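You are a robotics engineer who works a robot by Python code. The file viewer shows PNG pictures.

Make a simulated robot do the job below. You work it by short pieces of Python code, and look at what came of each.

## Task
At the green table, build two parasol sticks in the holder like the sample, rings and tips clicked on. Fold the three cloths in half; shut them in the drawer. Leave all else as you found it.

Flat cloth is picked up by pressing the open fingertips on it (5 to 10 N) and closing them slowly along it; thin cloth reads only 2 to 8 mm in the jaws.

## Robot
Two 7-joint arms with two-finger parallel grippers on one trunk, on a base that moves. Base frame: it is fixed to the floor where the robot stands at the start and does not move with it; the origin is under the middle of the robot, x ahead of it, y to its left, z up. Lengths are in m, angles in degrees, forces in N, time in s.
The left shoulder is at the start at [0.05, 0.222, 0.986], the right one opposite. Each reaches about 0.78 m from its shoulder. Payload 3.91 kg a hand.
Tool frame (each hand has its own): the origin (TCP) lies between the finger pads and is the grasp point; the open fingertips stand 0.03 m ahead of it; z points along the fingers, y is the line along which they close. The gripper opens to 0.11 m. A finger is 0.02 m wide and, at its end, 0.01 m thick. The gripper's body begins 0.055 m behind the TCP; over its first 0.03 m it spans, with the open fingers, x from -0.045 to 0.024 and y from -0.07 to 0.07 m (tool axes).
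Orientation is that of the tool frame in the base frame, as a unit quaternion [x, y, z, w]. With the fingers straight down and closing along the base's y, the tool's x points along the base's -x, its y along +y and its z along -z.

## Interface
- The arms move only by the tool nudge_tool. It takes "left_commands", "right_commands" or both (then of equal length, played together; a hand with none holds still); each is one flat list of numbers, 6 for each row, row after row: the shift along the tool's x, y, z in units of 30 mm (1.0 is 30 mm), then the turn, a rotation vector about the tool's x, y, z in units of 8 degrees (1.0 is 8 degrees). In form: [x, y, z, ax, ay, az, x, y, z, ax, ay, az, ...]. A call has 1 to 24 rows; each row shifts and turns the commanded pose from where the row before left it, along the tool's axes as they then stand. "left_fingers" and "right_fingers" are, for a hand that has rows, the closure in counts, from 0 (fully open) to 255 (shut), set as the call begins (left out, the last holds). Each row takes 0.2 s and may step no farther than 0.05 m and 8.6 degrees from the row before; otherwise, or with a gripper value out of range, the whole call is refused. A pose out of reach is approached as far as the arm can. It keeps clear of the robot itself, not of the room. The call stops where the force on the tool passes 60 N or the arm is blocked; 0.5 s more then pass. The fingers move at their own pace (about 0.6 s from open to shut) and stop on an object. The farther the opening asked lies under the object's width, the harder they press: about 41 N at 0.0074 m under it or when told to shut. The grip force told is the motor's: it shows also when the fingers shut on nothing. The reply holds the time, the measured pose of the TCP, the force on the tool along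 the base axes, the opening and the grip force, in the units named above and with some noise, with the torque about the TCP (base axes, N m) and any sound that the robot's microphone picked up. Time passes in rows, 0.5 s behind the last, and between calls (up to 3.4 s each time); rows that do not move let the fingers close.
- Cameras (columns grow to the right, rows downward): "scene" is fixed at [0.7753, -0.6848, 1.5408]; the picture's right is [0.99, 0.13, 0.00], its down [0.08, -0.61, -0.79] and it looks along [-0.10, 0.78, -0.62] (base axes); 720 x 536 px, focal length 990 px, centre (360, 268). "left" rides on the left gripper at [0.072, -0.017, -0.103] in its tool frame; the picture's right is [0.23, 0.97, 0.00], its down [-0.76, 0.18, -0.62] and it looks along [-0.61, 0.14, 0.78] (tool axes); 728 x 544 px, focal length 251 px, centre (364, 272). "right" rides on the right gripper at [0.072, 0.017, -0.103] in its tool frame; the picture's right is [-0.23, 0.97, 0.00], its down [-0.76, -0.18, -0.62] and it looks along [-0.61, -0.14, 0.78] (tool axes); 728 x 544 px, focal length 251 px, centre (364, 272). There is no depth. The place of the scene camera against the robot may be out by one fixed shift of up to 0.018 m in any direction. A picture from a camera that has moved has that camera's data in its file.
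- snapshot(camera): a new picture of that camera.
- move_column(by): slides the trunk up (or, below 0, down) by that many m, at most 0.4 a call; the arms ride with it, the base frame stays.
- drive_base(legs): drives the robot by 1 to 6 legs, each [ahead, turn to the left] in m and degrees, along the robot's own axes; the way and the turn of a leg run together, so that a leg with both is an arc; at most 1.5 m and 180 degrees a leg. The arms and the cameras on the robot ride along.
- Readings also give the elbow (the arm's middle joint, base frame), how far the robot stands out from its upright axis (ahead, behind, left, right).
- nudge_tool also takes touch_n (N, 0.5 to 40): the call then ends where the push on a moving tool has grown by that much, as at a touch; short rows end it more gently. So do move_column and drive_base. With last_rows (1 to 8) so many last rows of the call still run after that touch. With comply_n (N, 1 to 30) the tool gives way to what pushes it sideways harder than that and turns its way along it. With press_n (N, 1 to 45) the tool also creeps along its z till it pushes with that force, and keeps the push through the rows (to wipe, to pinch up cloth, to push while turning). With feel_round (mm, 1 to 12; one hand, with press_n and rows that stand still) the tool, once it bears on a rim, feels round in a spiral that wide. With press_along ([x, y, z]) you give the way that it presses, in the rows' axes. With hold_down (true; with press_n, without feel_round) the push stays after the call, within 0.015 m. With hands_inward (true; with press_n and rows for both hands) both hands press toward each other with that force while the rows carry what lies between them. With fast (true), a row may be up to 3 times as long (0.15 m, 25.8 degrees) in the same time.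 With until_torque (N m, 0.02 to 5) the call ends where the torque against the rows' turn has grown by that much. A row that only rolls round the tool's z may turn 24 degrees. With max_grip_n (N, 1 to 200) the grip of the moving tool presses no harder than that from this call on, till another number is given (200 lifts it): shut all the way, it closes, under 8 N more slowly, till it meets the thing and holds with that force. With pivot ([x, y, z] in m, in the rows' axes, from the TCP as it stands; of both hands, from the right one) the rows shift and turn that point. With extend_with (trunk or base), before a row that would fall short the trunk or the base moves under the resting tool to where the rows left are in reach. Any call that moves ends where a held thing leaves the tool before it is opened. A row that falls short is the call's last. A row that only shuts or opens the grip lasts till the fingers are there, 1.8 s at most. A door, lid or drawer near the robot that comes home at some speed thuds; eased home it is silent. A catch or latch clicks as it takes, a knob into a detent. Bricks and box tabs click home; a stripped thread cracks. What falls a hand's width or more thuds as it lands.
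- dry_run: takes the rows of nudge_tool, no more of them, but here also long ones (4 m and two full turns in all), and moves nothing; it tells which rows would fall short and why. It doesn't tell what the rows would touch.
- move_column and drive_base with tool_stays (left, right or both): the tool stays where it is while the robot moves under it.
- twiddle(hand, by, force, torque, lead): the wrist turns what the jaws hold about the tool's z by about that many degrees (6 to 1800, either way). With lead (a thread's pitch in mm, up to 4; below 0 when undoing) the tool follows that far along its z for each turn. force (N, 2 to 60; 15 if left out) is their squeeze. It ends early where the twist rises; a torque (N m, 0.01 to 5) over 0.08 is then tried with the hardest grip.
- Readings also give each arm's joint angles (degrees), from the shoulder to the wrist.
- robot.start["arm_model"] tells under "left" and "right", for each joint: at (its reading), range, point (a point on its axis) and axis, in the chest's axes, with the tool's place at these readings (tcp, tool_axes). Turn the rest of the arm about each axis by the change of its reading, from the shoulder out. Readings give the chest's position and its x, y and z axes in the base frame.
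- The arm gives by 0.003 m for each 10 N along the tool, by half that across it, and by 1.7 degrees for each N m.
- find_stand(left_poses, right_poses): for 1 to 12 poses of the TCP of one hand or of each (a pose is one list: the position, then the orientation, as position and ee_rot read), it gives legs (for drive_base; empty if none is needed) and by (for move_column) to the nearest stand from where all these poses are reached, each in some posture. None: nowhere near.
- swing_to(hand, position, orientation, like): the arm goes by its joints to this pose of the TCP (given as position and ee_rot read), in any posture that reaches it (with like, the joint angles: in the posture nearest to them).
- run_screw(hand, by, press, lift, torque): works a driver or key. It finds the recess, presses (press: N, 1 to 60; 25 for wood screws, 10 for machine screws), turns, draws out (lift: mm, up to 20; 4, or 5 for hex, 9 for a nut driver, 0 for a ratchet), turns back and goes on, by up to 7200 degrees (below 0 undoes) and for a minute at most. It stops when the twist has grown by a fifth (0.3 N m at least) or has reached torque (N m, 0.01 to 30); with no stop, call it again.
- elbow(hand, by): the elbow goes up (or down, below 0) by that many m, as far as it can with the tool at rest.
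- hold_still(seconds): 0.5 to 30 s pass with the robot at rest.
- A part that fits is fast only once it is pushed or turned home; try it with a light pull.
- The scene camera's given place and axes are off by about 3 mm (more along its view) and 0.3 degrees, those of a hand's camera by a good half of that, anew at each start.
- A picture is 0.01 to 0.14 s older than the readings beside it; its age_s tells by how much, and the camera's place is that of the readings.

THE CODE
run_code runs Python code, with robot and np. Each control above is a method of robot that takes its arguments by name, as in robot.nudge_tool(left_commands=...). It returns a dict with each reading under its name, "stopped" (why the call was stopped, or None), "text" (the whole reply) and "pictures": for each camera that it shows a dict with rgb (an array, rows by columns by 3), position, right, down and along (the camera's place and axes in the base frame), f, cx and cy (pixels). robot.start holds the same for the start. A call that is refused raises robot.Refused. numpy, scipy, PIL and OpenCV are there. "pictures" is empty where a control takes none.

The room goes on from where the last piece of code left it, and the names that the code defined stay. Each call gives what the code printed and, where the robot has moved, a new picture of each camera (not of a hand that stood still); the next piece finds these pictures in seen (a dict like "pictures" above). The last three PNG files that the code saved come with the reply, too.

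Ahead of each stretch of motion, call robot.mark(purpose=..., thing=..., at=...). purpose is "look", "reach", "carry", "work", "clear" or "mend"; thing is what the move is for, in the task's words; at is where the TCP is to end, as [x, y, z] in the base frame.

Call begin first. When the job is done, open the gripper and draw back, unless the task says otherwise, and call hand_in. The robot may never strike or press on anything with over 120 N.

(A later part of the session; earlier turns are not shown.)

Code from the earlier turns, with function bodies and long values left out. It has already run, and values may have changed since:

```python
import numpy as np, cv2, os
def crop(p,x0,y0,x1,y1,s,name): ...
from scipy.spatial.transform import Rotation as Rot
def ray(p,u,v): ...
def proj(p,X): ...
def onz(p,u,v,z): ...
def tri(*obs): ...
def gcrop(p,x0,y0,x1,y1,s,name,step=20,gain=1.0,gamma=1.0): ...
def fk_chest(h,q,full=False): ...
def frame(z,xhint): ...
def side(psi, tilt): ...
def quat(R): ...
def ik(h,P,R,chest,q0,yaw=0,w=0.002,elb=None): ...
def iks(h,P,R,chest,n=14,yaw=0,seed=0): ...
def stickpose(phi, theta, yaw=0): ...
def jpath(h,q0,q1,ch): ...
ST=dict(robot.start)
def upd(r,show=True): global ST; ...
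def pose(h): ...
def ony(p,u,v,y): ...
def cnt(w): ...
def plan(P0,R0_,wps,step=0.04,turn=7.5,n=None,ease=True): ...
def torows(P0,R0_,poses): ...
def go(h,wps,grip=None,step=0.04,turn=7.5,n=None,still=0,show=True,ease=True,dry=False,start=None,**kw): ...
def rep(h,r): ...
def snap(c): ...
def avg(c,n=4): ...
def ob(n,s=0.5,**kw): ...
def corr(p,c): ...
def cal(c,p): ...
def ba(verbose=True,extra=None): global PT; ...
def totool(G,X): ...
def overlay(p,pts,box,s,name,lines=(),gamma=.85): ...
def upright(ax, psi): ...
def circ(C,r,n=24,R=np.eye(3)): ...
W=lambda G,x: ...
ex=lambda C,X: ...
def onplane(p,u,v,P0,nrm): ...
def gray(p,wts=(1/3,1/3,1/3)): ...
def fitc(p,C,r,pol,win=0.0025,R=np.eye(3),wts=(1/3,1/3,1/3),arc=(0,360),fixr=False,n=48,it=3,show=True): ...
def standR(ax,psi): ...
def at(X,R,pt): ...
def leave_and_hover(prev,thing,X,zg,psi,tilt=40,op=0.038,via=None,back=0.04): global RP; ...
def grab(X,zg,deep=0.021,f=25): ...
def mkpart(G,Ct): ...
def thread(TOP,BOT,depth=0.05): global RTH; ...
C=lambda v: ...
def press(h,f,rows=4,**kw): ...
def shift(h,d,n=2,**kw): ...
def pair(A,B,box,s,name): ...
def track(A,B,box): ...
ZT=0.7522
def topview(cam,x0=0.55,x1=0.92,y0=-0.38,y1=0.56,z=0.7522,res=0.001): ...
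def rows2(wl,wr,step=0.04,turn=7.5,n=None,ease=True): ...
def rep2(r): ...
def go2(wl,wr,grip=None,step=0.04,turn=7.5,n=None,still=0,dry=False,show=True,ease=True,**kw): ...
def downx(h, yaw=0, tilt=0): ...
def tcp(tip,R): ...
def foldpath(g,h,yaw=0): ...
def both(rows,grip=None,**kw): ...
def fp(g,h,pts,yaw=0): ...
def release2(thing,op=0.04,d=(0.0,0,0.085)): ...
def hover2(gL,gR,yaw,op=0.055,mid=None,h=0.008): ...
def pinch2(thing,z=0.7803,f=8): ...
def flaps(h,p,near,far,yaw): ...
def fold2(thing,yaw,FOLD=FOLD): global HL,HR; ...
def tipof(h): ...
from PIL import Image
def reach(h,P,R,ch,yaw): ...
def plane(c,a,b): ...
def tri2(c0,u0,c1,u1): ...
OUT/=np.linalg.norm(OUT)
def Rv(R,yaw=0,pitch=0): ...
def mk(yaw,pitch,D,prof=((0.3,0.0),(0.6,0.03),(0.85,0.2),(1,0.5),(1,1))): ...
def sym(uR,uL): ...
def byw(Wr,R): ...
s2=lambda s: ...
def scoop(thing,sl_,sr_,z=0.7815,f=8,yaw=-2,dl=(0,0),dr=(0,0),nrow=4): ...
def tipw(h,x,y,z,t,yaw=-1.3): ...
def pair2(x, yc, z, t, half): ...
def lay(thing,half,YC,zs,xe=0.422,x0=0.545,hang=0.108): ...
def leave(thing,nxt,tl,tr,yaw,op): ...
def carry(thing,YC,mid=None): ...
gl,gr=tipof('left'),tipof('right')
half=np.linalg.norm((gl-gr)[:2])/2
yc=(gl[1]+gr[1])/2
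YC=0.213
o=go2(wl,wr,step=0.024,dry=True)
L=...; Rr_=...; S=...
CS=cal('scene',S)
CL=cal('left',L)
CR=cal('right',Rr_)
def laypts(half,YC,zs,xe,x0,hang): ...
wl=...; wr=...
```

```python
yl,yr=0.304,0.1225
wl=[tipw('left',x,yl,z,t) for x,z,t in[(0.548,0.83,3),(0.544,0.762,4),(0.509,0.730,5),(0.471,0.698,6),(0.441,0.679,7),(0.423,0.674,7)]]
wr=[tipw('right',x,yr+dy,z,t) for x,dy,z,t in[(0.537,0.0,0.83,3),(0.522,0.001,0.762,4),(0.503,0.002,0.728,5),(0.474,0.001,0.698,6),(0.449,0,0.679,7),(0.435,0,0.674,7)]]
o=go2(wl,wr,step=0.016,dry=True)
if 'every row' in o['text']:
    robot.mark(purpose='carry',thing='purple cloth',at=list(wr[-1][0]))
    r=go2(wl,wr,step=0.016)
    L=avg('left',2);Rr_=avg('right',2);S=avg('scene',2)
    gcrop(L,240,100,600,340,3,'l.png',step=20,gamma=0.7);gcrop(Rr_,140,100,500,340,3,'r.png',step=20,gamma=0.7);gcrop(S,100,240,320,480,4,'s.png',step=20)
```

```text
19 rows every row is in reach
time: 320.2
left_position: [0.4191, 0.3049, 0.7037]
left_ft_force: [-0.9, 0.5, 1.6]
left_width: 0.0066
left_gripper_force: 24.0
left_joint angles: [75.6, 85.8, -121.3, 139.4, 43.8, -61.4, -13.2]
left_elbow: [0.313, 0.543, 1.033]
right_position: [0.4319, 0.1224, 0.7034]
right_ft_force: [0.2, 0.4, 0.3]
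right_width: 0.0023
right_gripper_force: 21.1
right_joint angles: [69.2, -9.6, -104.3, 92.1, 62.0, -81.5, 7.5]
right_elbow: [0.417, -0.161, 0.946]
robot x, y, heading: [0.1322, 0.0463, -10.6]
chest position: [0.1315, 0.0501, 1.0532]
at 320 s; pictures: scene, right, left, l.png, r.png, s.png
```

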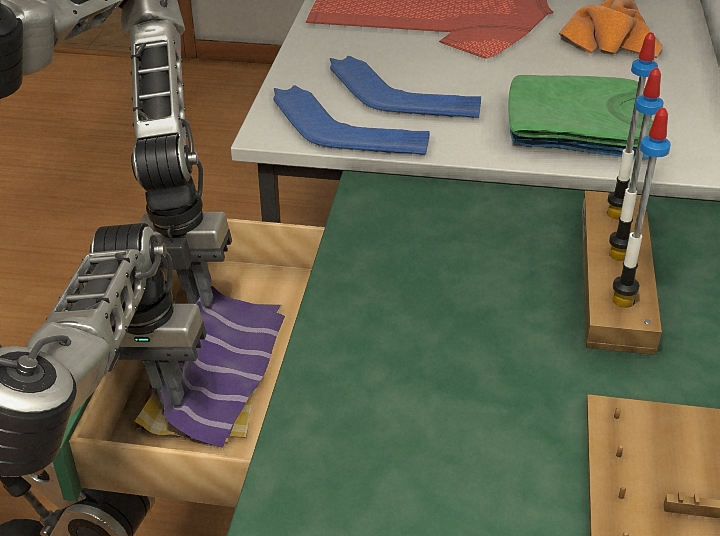

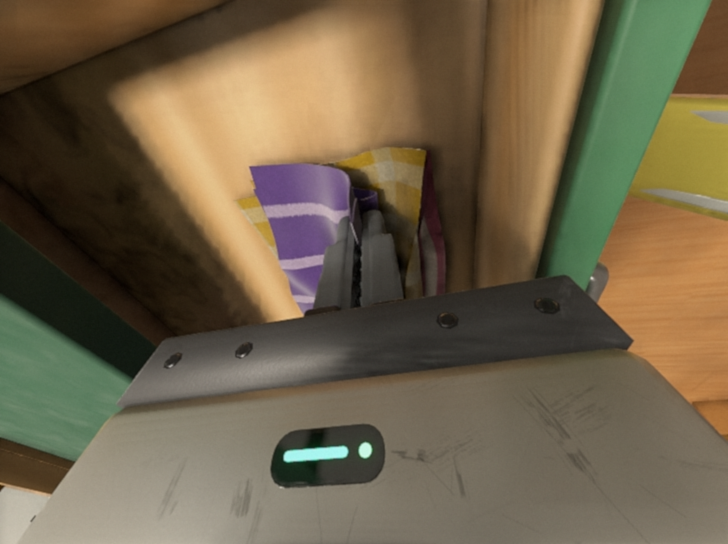

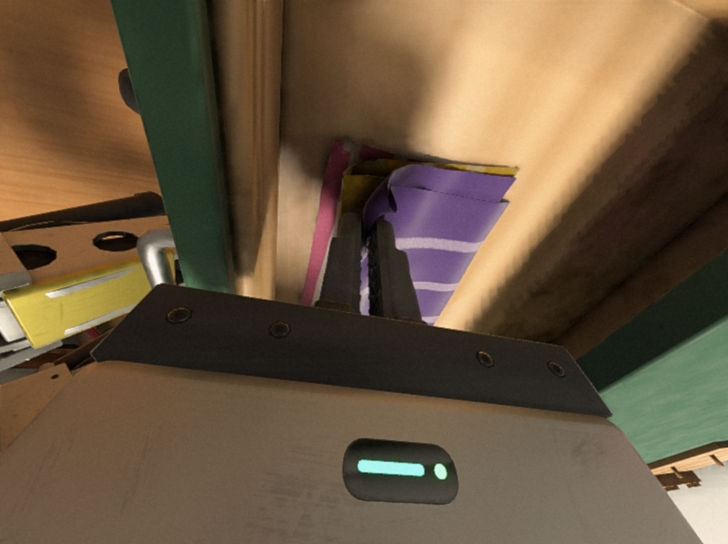

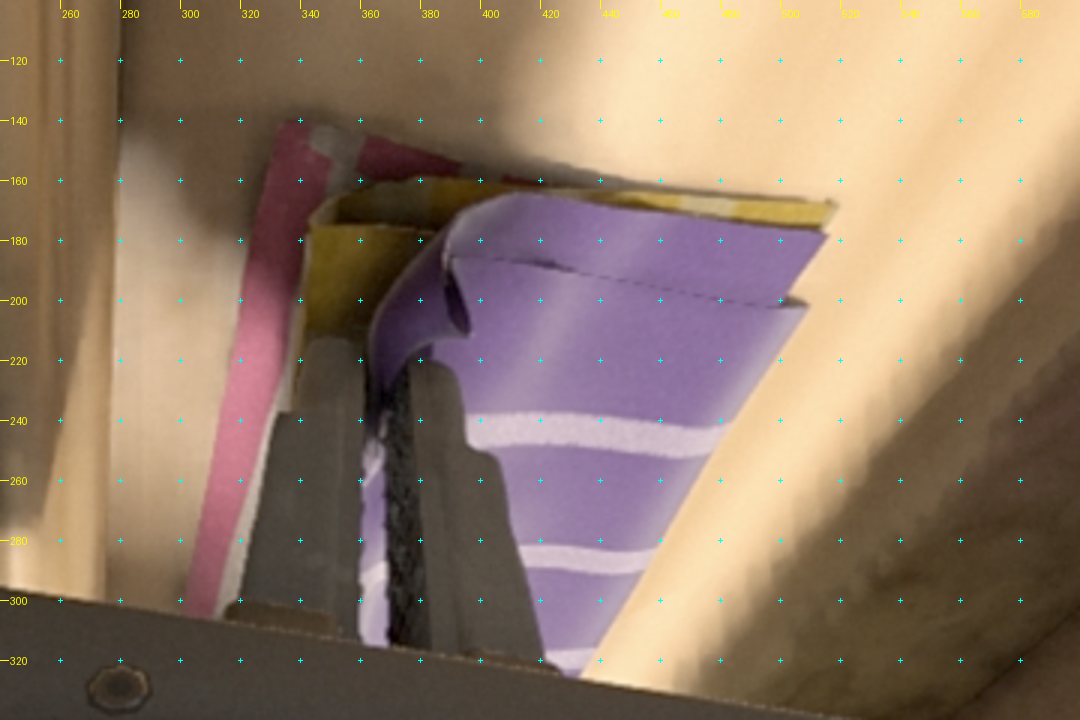

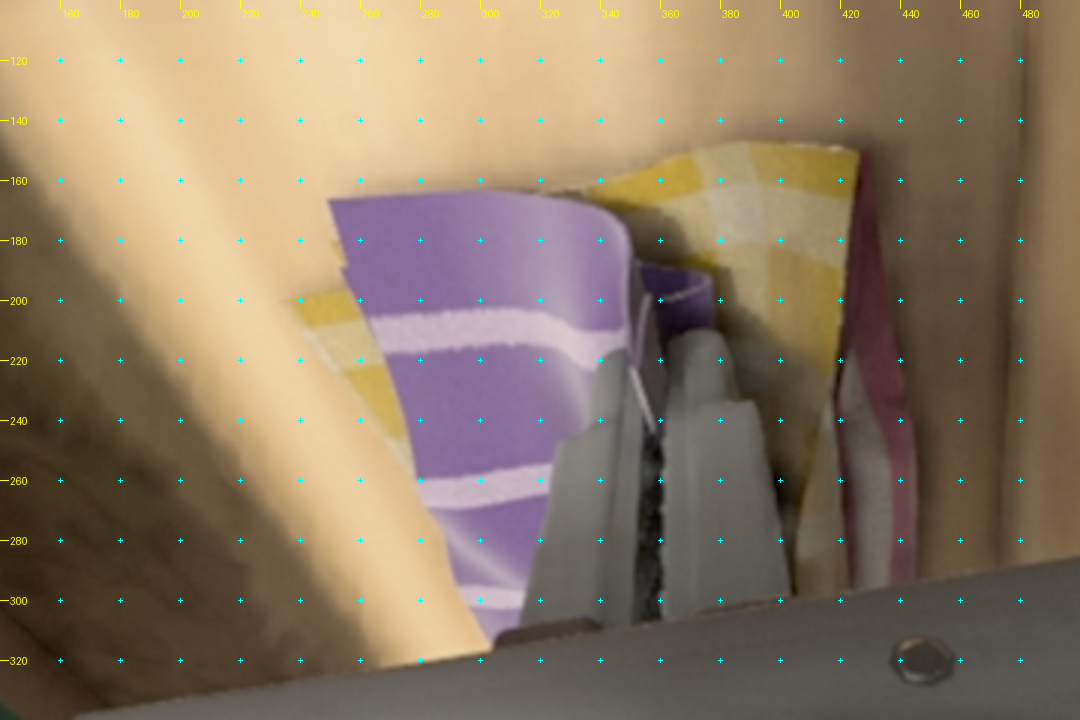

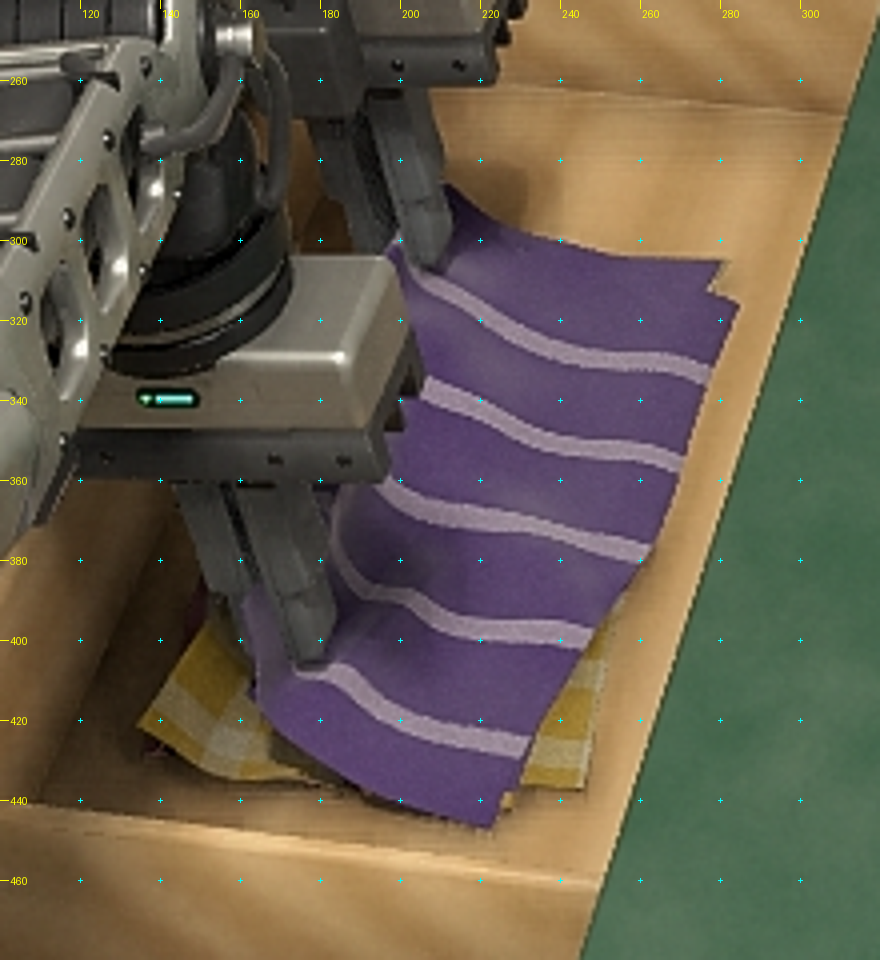

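```python
(pl,Rl),(pr,Rr)=pose('left'),pose('right')
wl=[(pl+[0.010,0,0.035],downx('left',-1.3,3)),(pl+[0.05,-0.005,0.095],downx('left',-5,2)),((0.515,0.27,0.835),downx('left',-12,8))]
wr=[(pr+[0.002,0,0.04],Rr),(pr+[0.02,-0.025,0.105],downx('right',-4,5)),((0.47,-0.04,0.85),downx('right',-12,5)),((0.46,-0.17,0.86),downx('right',-16,5))]
o=go2(wl,wr,dry=True)
if 'every row' in o['text']:
    robot.mark(purpose='clear',thing='purple cloth',at=list(wl[-1][0]))
    go2([(pl,None)],[(pr,None)],grip=cnt(0.04),n=1,show=False,max_grip_n=200)
    r=go2(wl,wr)
    L=avg('left',3);S=avg('scene',4)
    a=topview(cal('left',L),0.33,0.60,0.02,0.42,z=0.66,res=0.0005);b=topview(cal('scene',S),0.33,0.60,0.02,0.42,z=0.66,res=0.0005)
    Image.fromarray(np.vstack([np.array(a),np.array(b)])).save('t.png');gcrop(S,100,240,320,480,4,'s.png',step=20)
```

```text
11 rows every row is in reach
time: 323.6
left_position: [0.5151, 0.2694, 0.8353]
left_ft_force: [0.1, 1.0, 1.0]
left_width: 0.0406
left_gripper_force: 0.1
left_joint angles: [97.2, 78.4, -104.6, 133.3, 79.3, -79.1, -35.5]
left_elbow: [0.354, 0.527, 1.057]
right_position: [0.46, -0.1699, 0.8606]
right_ft_force: [1.1, 2.6, 0.7]
right_width: 0.0406
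right_gripper_force: 0.2
right_joint angles: [83.6, 47.7, -83.5, 125.1, 82.7, -93.0, -8.3]
right_elbow: [0.31, -0.421, 1.031]
robot x, y, heading: [0.1322, 0.0464, -10.6]
chest position: [0.1315, 0.05, 1.0526]
at 324 s; pictures: scene, right, left, t.png, s.png
```

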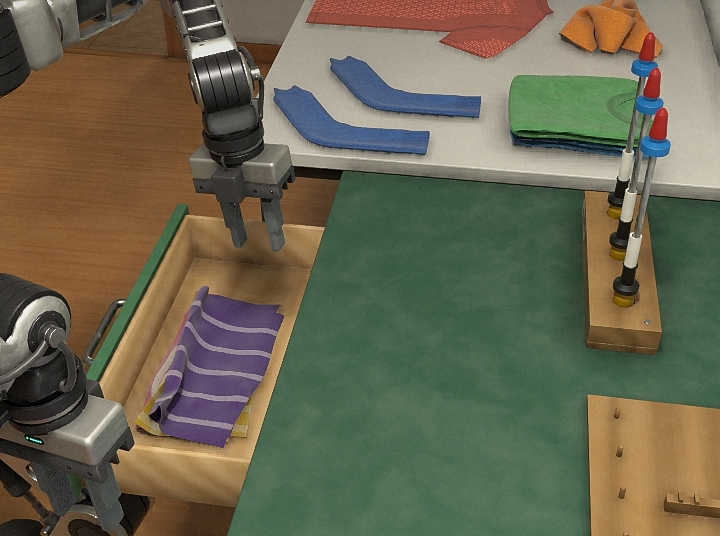

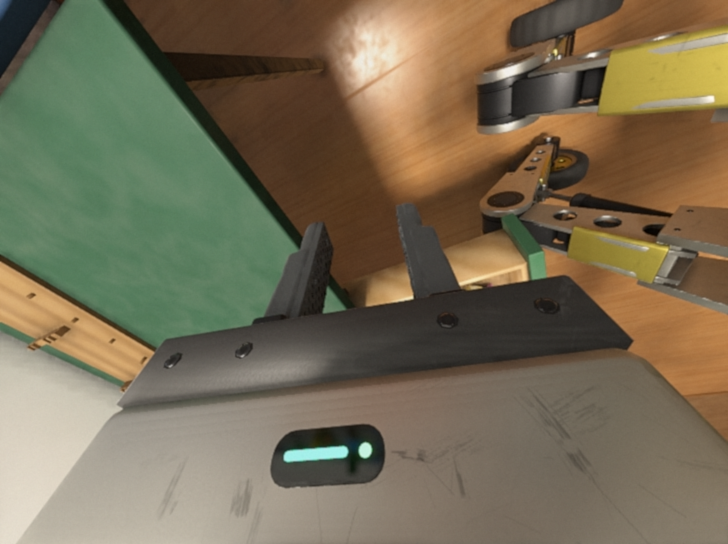

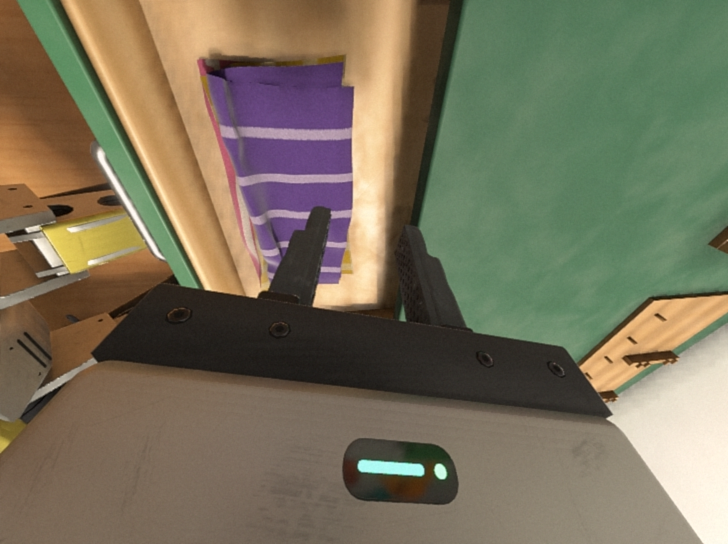

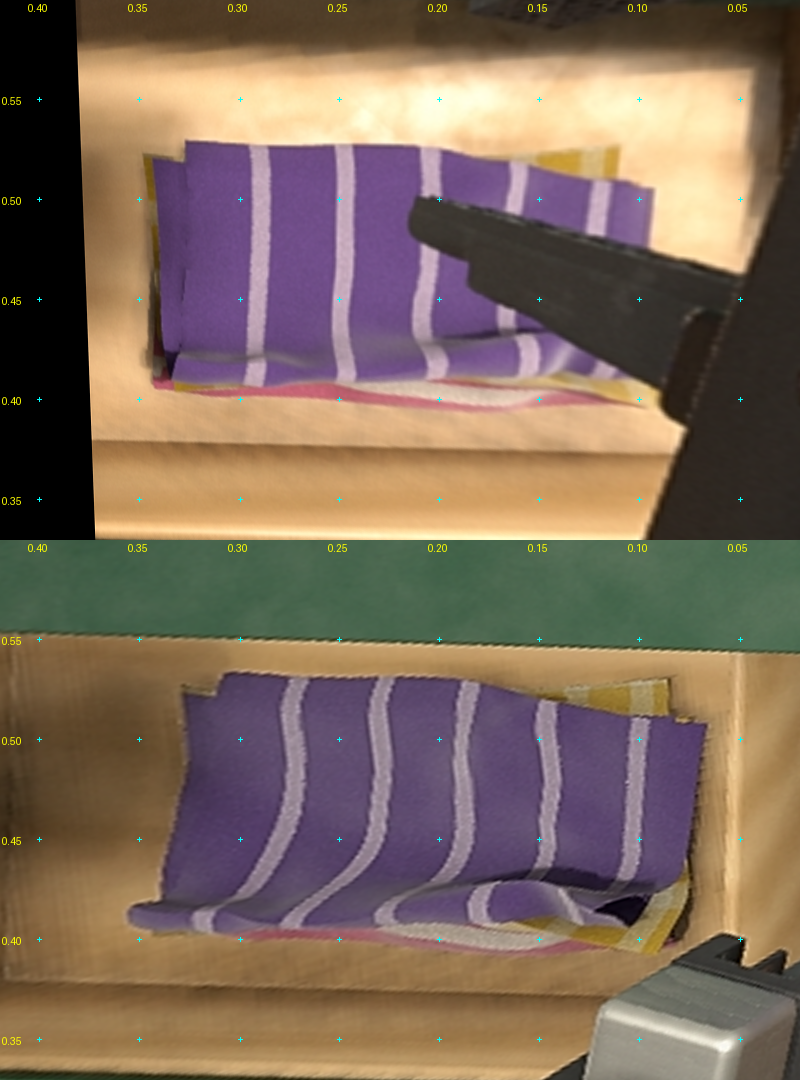

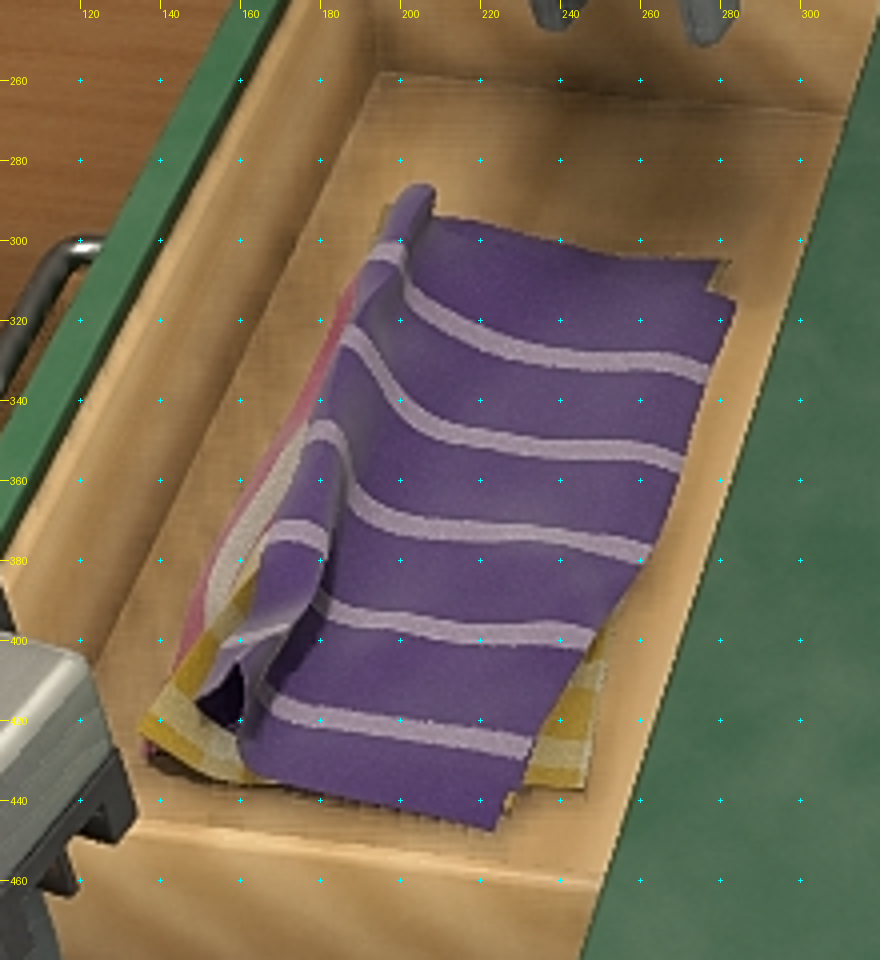

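```python
L=avg('left',5);S=avg('scene',6);CL=cal('left',L);CS=cal('scene',S)
gcrop(L,180,40,380,300,5,'l.png',step=10,gamma=0.8);gcrop(S,125,275,245,455,7,'s.png',step=10,gamma=0.8)
```

```text
at 324 s; pictures: l.png, s.png
```

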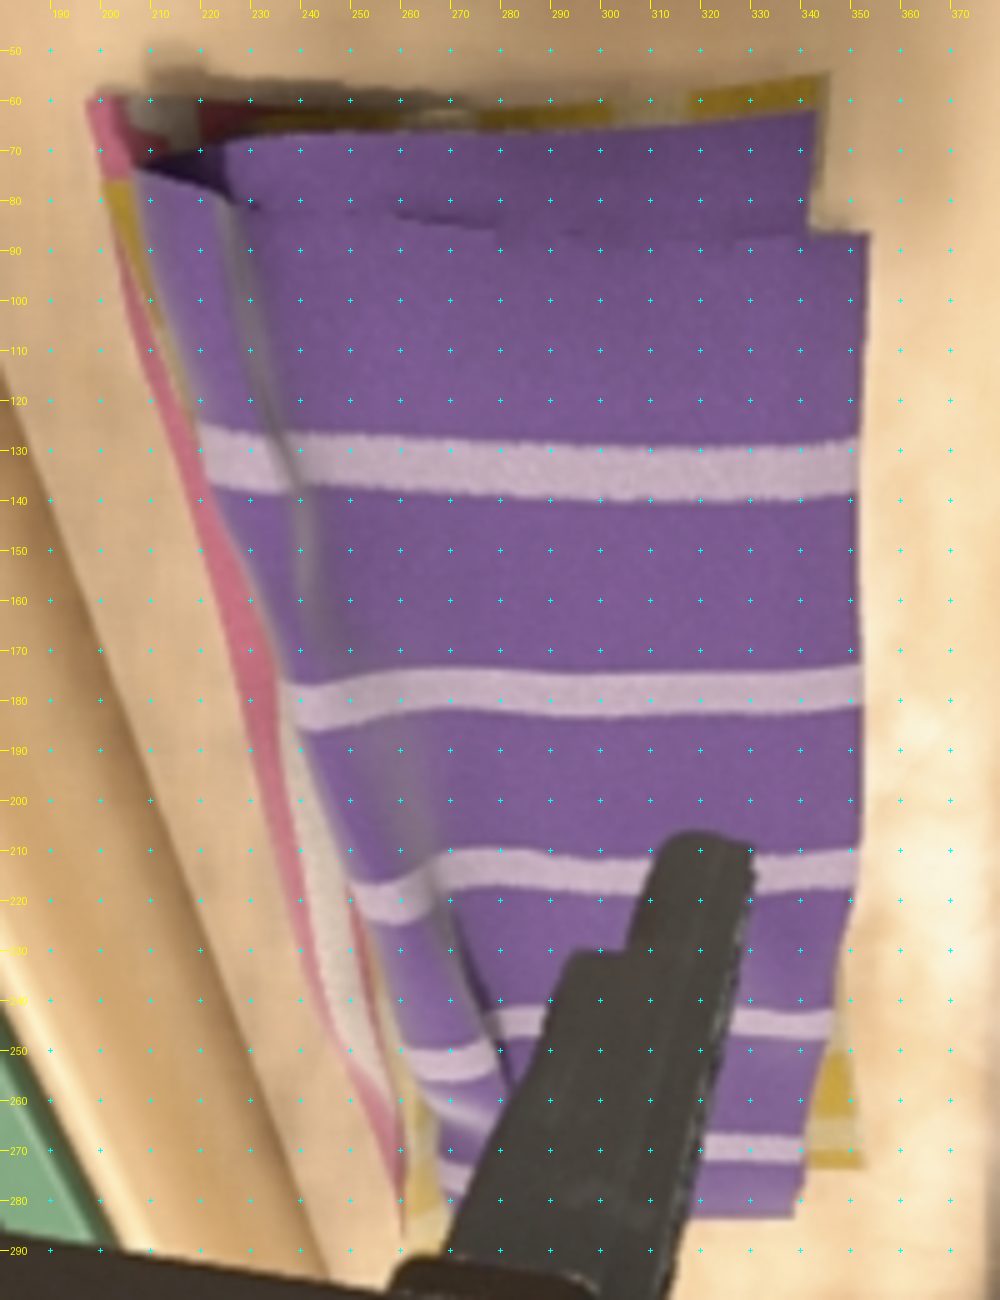

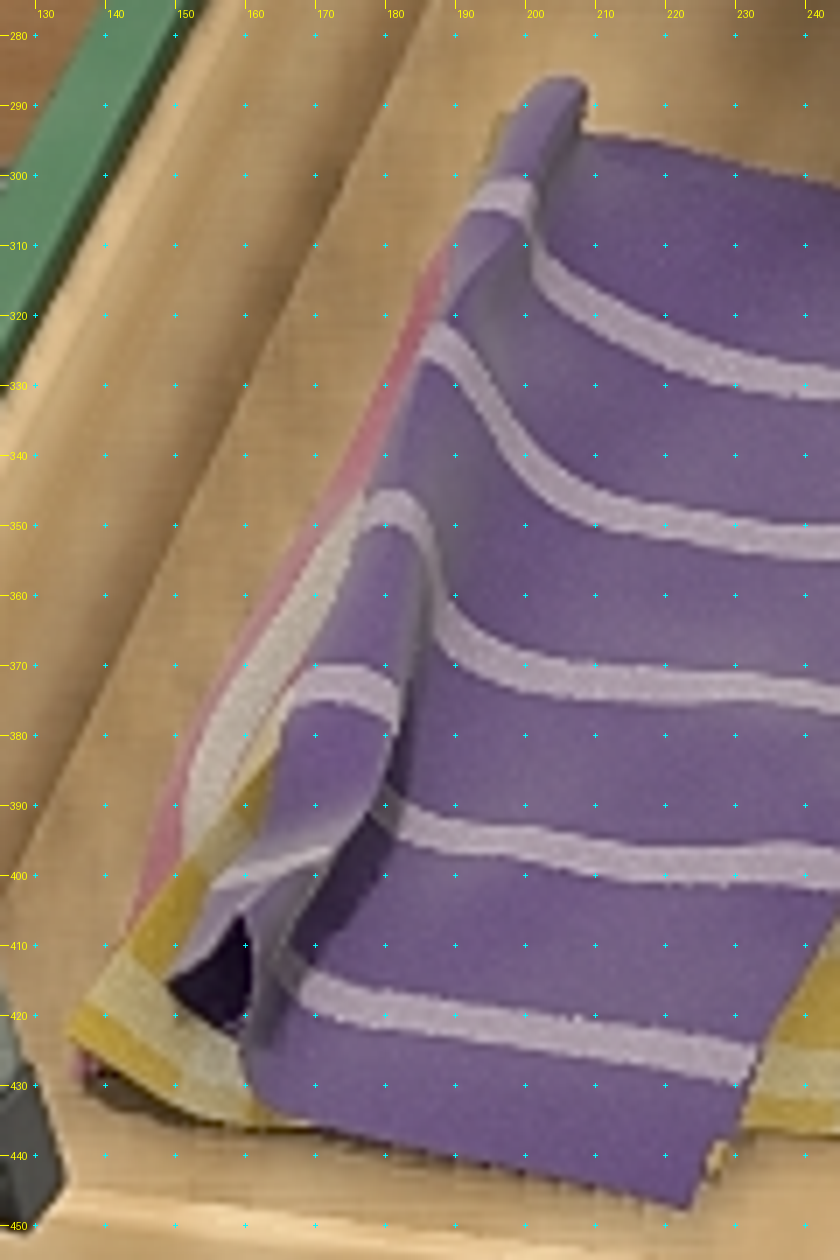

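```python
for a,b in[((229,132),(197,303)),((241,181.5),(187,324)),((258,220.5),(180,347.5)),((270,252.5),(173,372.5)),((352,177),(270,356.5)),((354,86.5),(284,315.5)),((339,283),(223.5,447.5)),((300,179),(235,352.3))]:
    print(tri((CL,*a),(CS,*b)))
```

```text
(array([0.419, 0.296, 0.679]), [array([-1.5,  0.2]), array([0.9, 0.3])])
(array([0.417, 0.254, 0.679]), [array([-1.3,  0.3]), array([0.9, 0.3])])
(array([0.421, 0.21 , 0.677]), [array([-2.2,  0.6]), array([1.8, 0.5])])
(array([0.424, 0.166, 0.675]), [array([-1.9,  0.6]), array([1.8, 0.5])])
(array([0.528, 0.243, 0.644]), [array([-0.9,  0.3]), array([ 0.8, -0.1])])
(array([0.53 , 0.326, 0.644]), [array([-1.3,  0.5]), array([ 0.9, -0.2])])
(array([0.505, 0.08 , 0.645]), [array([-0.9,  0.3]), array([1.3, 0.1])])
(array([0.475, 0.244, 0.645]), [array([ 4., -1.]), array([-3.5, -0.3])])
at 324 s; pictures: none, as the robot has not moved
```

```python
c=np.array([0.1315,0.05,0]);th=-10.6;dth=20;dd=-0.165
c2=c+dd*np.array([np.cos(np.radians(th+dth/2)),np.sin(np.radians(th+dth/2)),0]);Q=Rot.from_euler('z',-dth,degrees=True).as_matrix()
def pushpath():
    return [tipw('left',0.288,0.30,0.765,18,2),tipw('left',0.280,0.24,0.695,28),tipw('left',0.284,0.229,0.665,30)]
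now=lambda w:[(c+Q@(P-c2),Q@R) for P,R in w]
print('left hand after drive',c2+Q.T@(pose('left')[0]-c))
o=go('left',now(pushpath()+[tipw('left',0.54,0.223,0.665,30)]),dry=True)
if 'every row' in o['text']:
    robot.mark(purpose='reach',thing='drawer',at=list(pushpath()[-1][0]))
    r=upd(robot.drive_base(legs=[[dd,dth]]))
    go('left',pushpath()+[tipw('left',0.54,0.223,0.665,30)],dry=True)
    L=avg('left',2);gcrop(L,150,0,600,320,3,'l.png',step=20,gamma=0.8)
```

```text
left hand after drive [0.252 0.389 0.835]
14 rows every row is in reach
time: 325.3
left_position: [0.2552, 0.3896, 0.8351]
left_ee_rot: [0.654, 0.753, 0.053, 0.046]
left_ft_force: [-1.9, 1.1, -0.1]
left_torque: [-0.1, -0.23, 0.04]
left_width: 0.0406
left_gripper_force: 0.1
left_joint angles: [97.0, 78.7, -104.5, 133.3, 79.2, -78.8, -35.3]
right_position: [0.3523, -0.0421, 0.8604]
right_ee_rot: [0.731, -0.681, 0.029, -0.032]
right_ft_force: [1.2, 1.6, 0.4]
right_torque: [-0.15, -0.07, 0.01]
right_width: 0.0406
right_gripper_force: 0.2
right_joint angles: [83.7, 47.5, -83.6, 125.0, 82.7, -93.1, -8.1]
robot x, y, heading: [-0.0318, 0.0502, 9.1]
stands out: [0.42, 0.29, 0.57, 0.49]
chest position: [-0.0313, 0.0526, 1.0526]
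14 rows every row is in reach
at 325 s; pictures: scene, right, left, l.png
```

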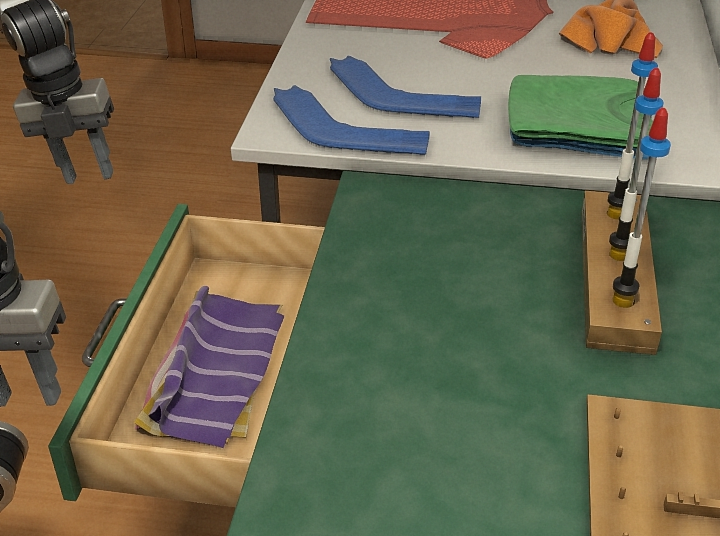

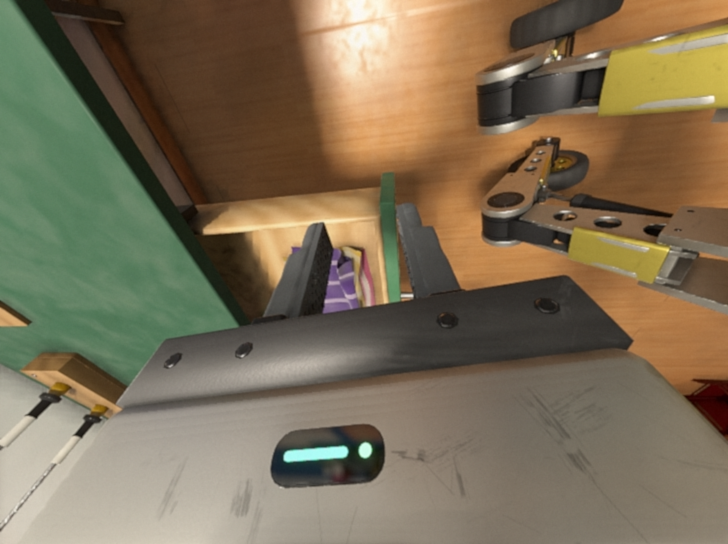

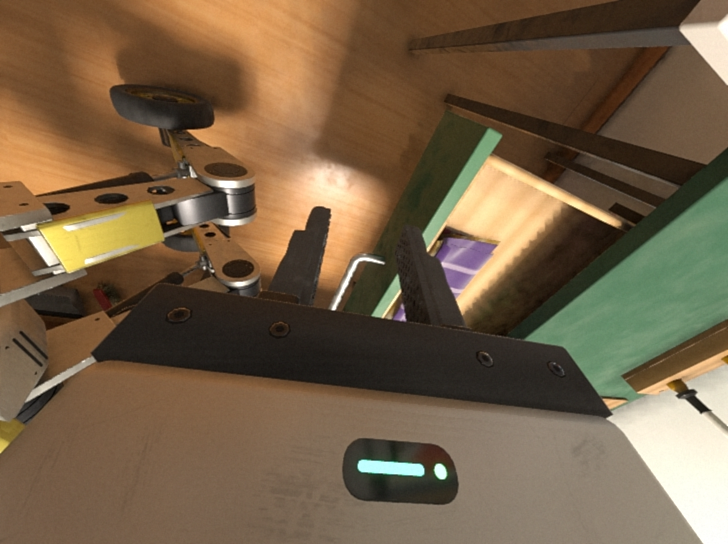

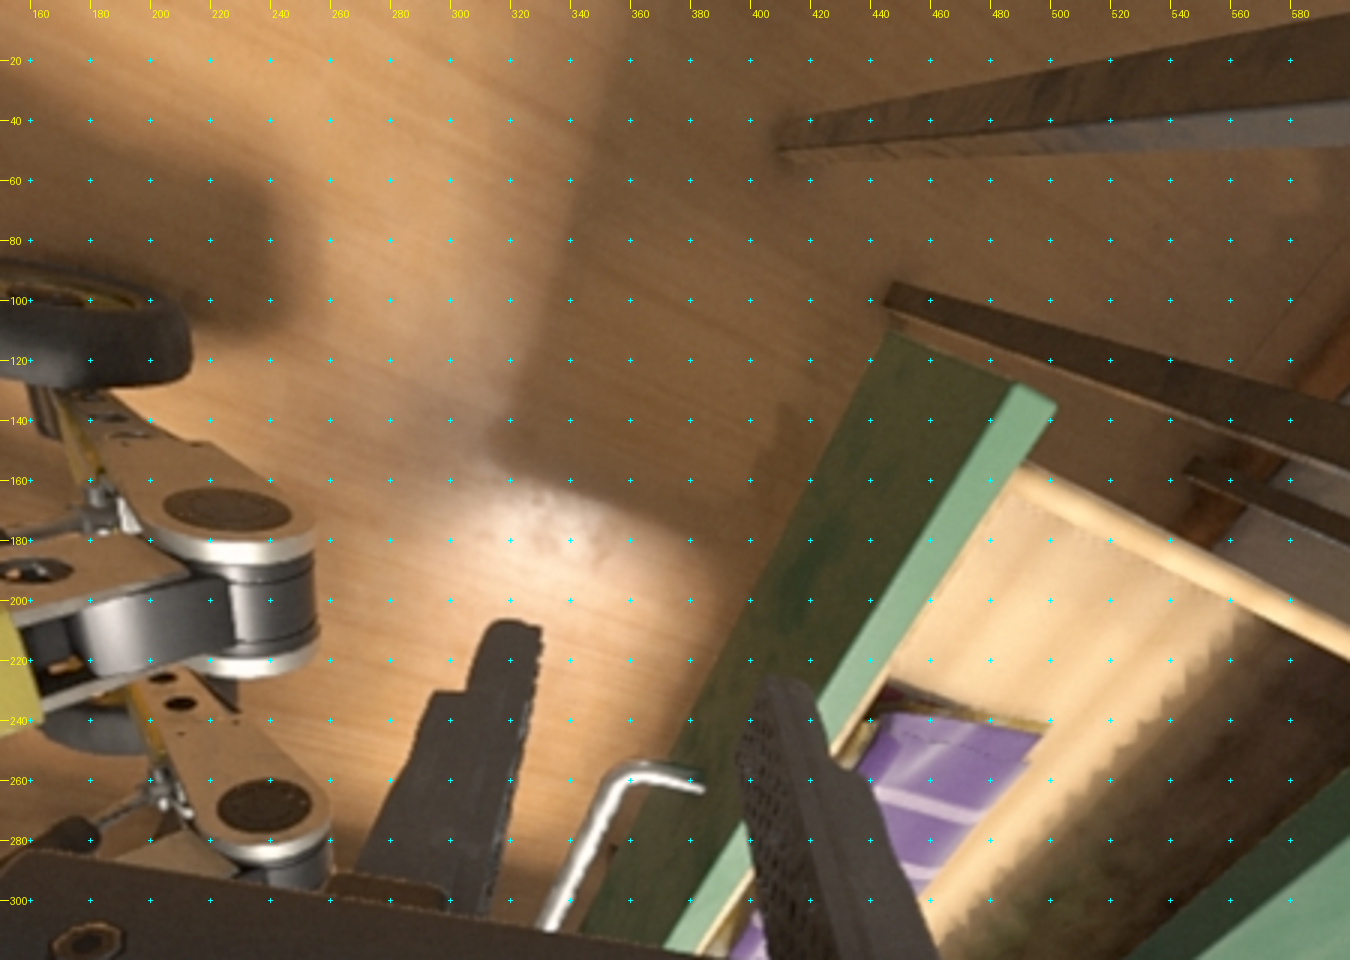

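```python
wp=[tipw('left',0.286,0.30,0.76,20,2),tipw('left',0.280,0.24,0.69,31),tipw('left',0.288,0.2295,0.657,35)]
end=tipw('left',0.522,0.2245,0.657,35)
o=go('left',wp+[end],dry=True)
if 'every row' in o['text']:
    robot.mark(purpose='reach',thing='drawer handle',at=list(wp[-1][0]))
    r=go('left',wp,grip=250,step=0.035,max_grip_n=200)
    if not r['stopped'] and np.linalg.norm(ST['left_ft_force'])<7:
        robot.mark(purpose='work',thing='drawer',at=list(end[0]+[0.022,0,0]))
        v=pose('left')[1].T@(-OUT)/0.03;rows=[]
        for s in [0.007,0.007,0.007,0.011]+[0.016]*11+[0.013,0.009,0.004]:rows+=[float(x) for x in v*s]+[0,0,0]
        r=upd(robot.nudge_tool(left_commands=rows),False);rep('left',r);print(tipof('left'))
        L=avg('left',2);gcrop(L,200,40,600,320,3,'l.png',step=20,gamma=0.7)
```

```text
13 rows every row is in reach
time: 328.0 | left_position: [0.2712, 0.2296, 0.6826] | left_ee_rot: [0.683, 0.666, 0.211, 0.213] | left_ft_force: [-1.2, 0.9, -0.9] | left_torque: [-0.01, -0.07, 0.03] | left_width: 0.0012 | left_gripper_force: 0.1 | left_joint angles: [63.8, 43.3, -117.6, 129.9, 7.2, -74.6, 10.2] | left_elbow: [0.151, 0.5, 0.944] | left joints allow a turn about the tool's z of: [210.0, -250.0] | chest position: [-0.0317, 0.0525, 1.0532]
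time: 331.9 | left_position: [0.4976, 0.2236, 0.68] | left_ee_rot: [0.683, 0.67, 0.205, 0.208] | left_ft_force: [-17.1, 1.0, -2.7] | left_torque: [-0.09, -0.01, 0.15] | left_width: 0.0 | left_gripper_force: 0.0 | left_joint angles: [74.7, 23.8, -110.0, 82.8, 40.4, -48.1, -13.7] | left_elbow: [0.231, 0.423, 0.973] | left joints allow a turn about the tool's z of: [190.0, -250.0] | chest position: [-0.0324, 0.0525, 1.0532]
[0.514 0.223 0.655]
at 332 s; pictures: scene, left, l.png
```

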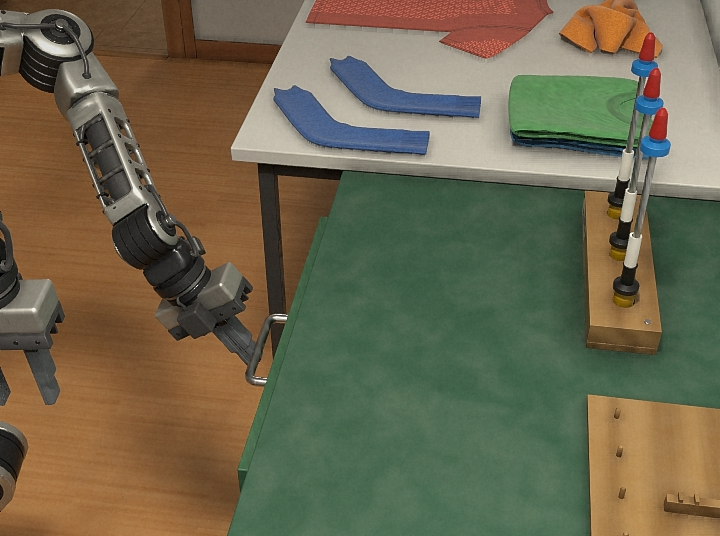

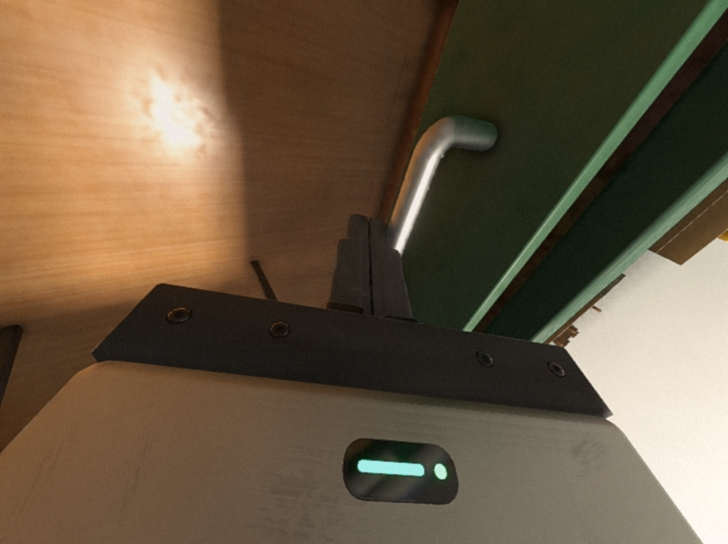

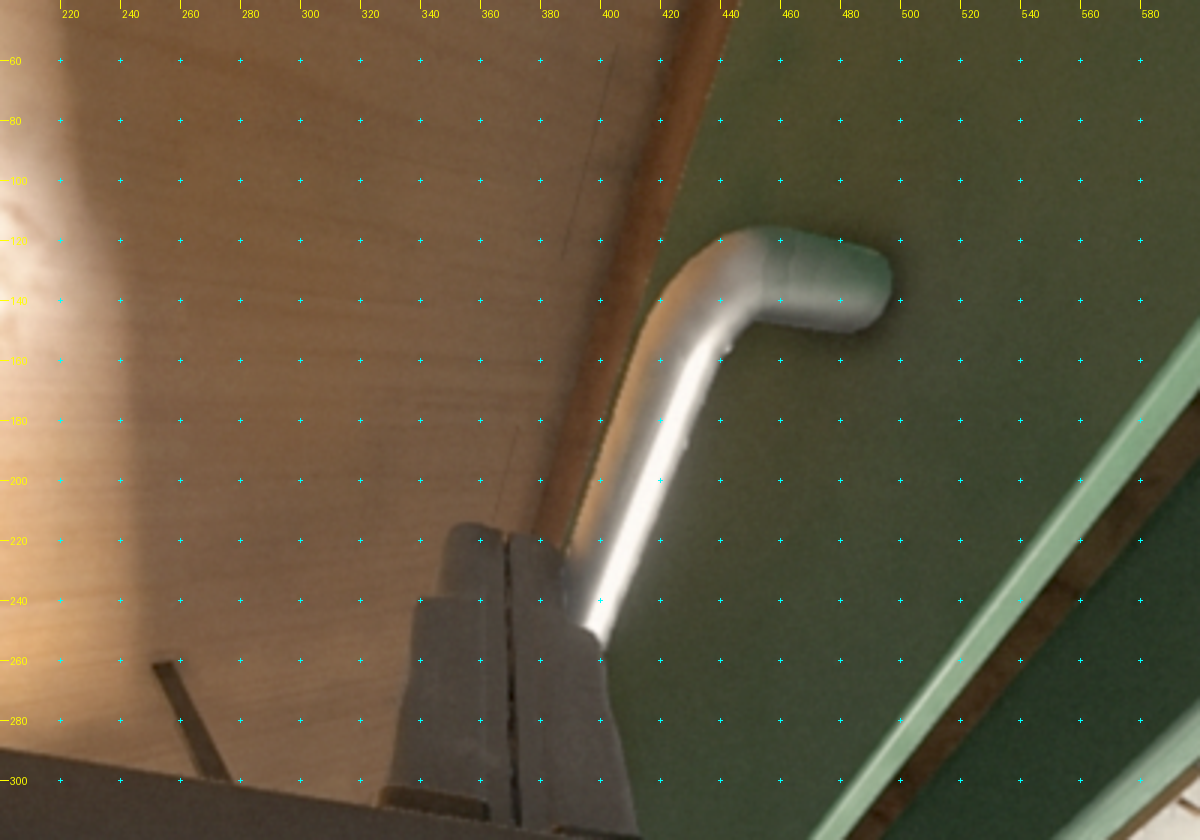

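```python
rows=[]
for s in [0.005]*4+[0.003]*6:rows+=[float(x) for x in v*s]+[0,0,0]
r=upd(robot.nudge_tool(left_commands=rows,touch_n=10),False);rep('left',r);print(tipof('left'))
L=avg('left',3);gcrop(L,200,40,600,320,3,'l.png',step=20,gamma=0.7);CL=cal('left',L)
print('bar and root as first seen would be at',[proj(CL,X) for X in([0.5505,0.25,0.676],[0.586,0.282,0.675])])
```

```text
time: 334.3 | left_position: [0.5262, 0.2228, 0.6792] | left_ee_rot: [0.682, 0.671, 0.203, 0.205] | left_ft_force: [-5.6, 0.9, 0.2] | left_torque: [0.13, 0.19, 0.22] | left_width: 0.0008 | left_gripper_force: 0.0 | left_joint angles: [74.5, 20.0, -109.0, 74.1, 45.6, -45.4, -19.7] | left_elbow: [0.24, 0.406, 0.971] | left joints allow a turn about the tool's z of: [180.0, -260.0] | chest position: [-0.0318, 0.0525, 1.0532] | heard: thud | stopped in row 9 (left hand): the force on the tool changed by as much as was asked; the commanded pose now lies on the row's line, as far along as the tool got
STOPPED stopped in row 9 (left hand): the force on the tool changed by as much as was asked; the commanded pose now lies on the row's line, as far along as the tool got
[0.543 0.223 0.654]
bar and root as first seen would be at [array([411.695, 203.64 ]), array([483.324, 138.09 ])]
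at 334 s; pictures: scene, left, l.png
```

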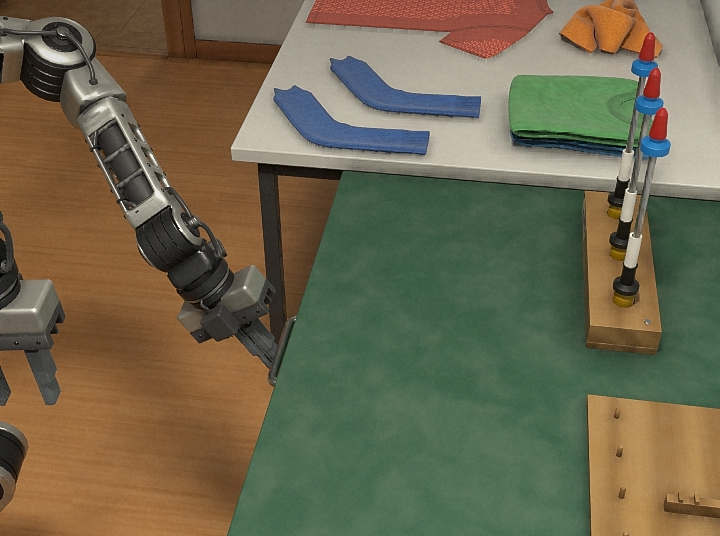

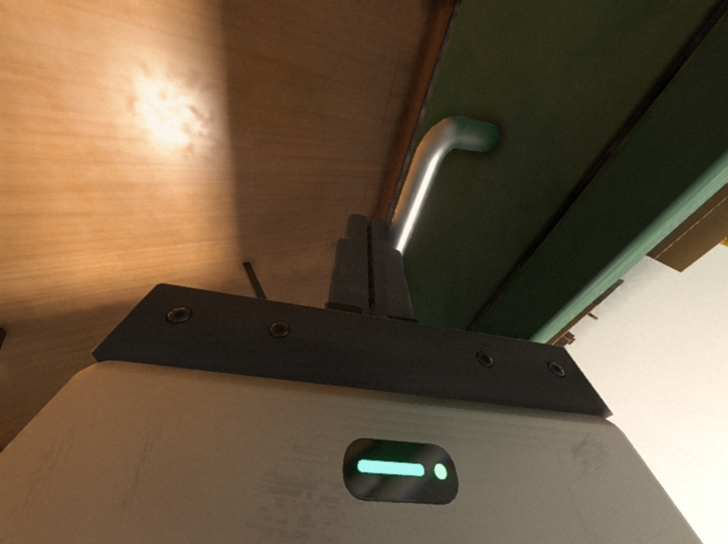

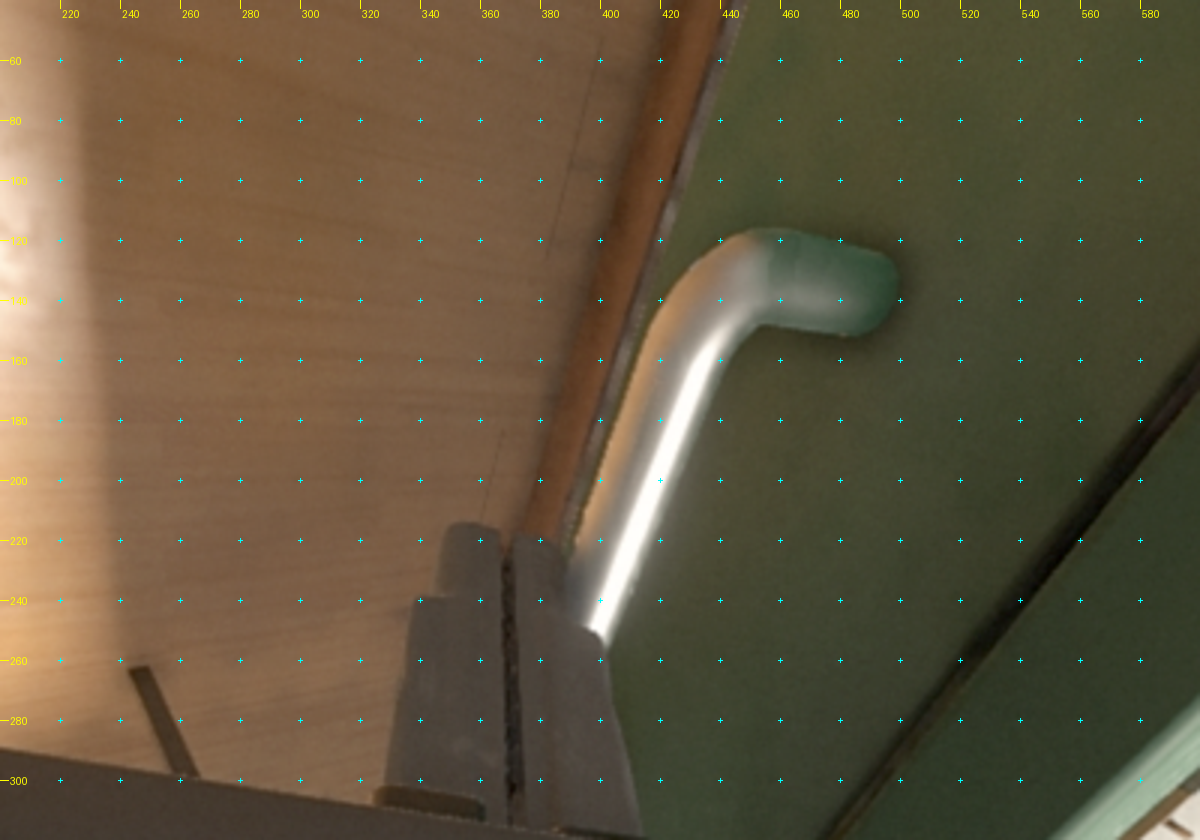

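```python
P0,R0=pose('left');Pend=np.array([0.37,0.25,0.78])
robot.mark(purpose='clear',thing='drawer handle',at=list(Pend))
r=go('left',[(P0+[-0.045,0.001,0.018],R0)],step=0.03,show=False)
r=go('left',[(Pend,downx('left',-1.3,35))],grip=cnt(0.08))
S=avg('scene',6);L=avg('left',3)
gcrop(S,540,10,720,380,3.5,'s.png',step=1000)
Image.fromarray(S['rgb']).resize((1440,1072),Image.LANCZOS).save('all.png')
CL=cal('left',L);print([proj(CL,X) for X in([0.5505,0.224,0.676],[0.586,0.282,0.675])])
gcrop(L,200,0,728,330,2.5,'l.png',step=20,gamma=0.7)
```

```text
time: 337.2 | left_position: [0.3699, 0.2498, 0.7811] | left_ee_rot: [0.682, 0.668, 0.209, 0.212] | left_ft_force: [-0.5, 2.4, -0.5] | left_torque: [-0.19, 0.1, -0.21] | left_width: 0.0792 | left_gripper_force: 0.1 | left_joint angles: [83.6, 45.6, -108.7, 125.6, 36.1, -67.4, -4.7] | left_elbow: [0.168, 0.511, 1.022] | left joints allow a turn about the tool's z of: [200.0, -260.0] | chest position: [-0.0318, 0.0525, 1.0533]
[array([431.566, 195.705]), array([471.025, 145.09 ])]
at 337 s; pictures: scene, left, s.png, all.png, l.png
```

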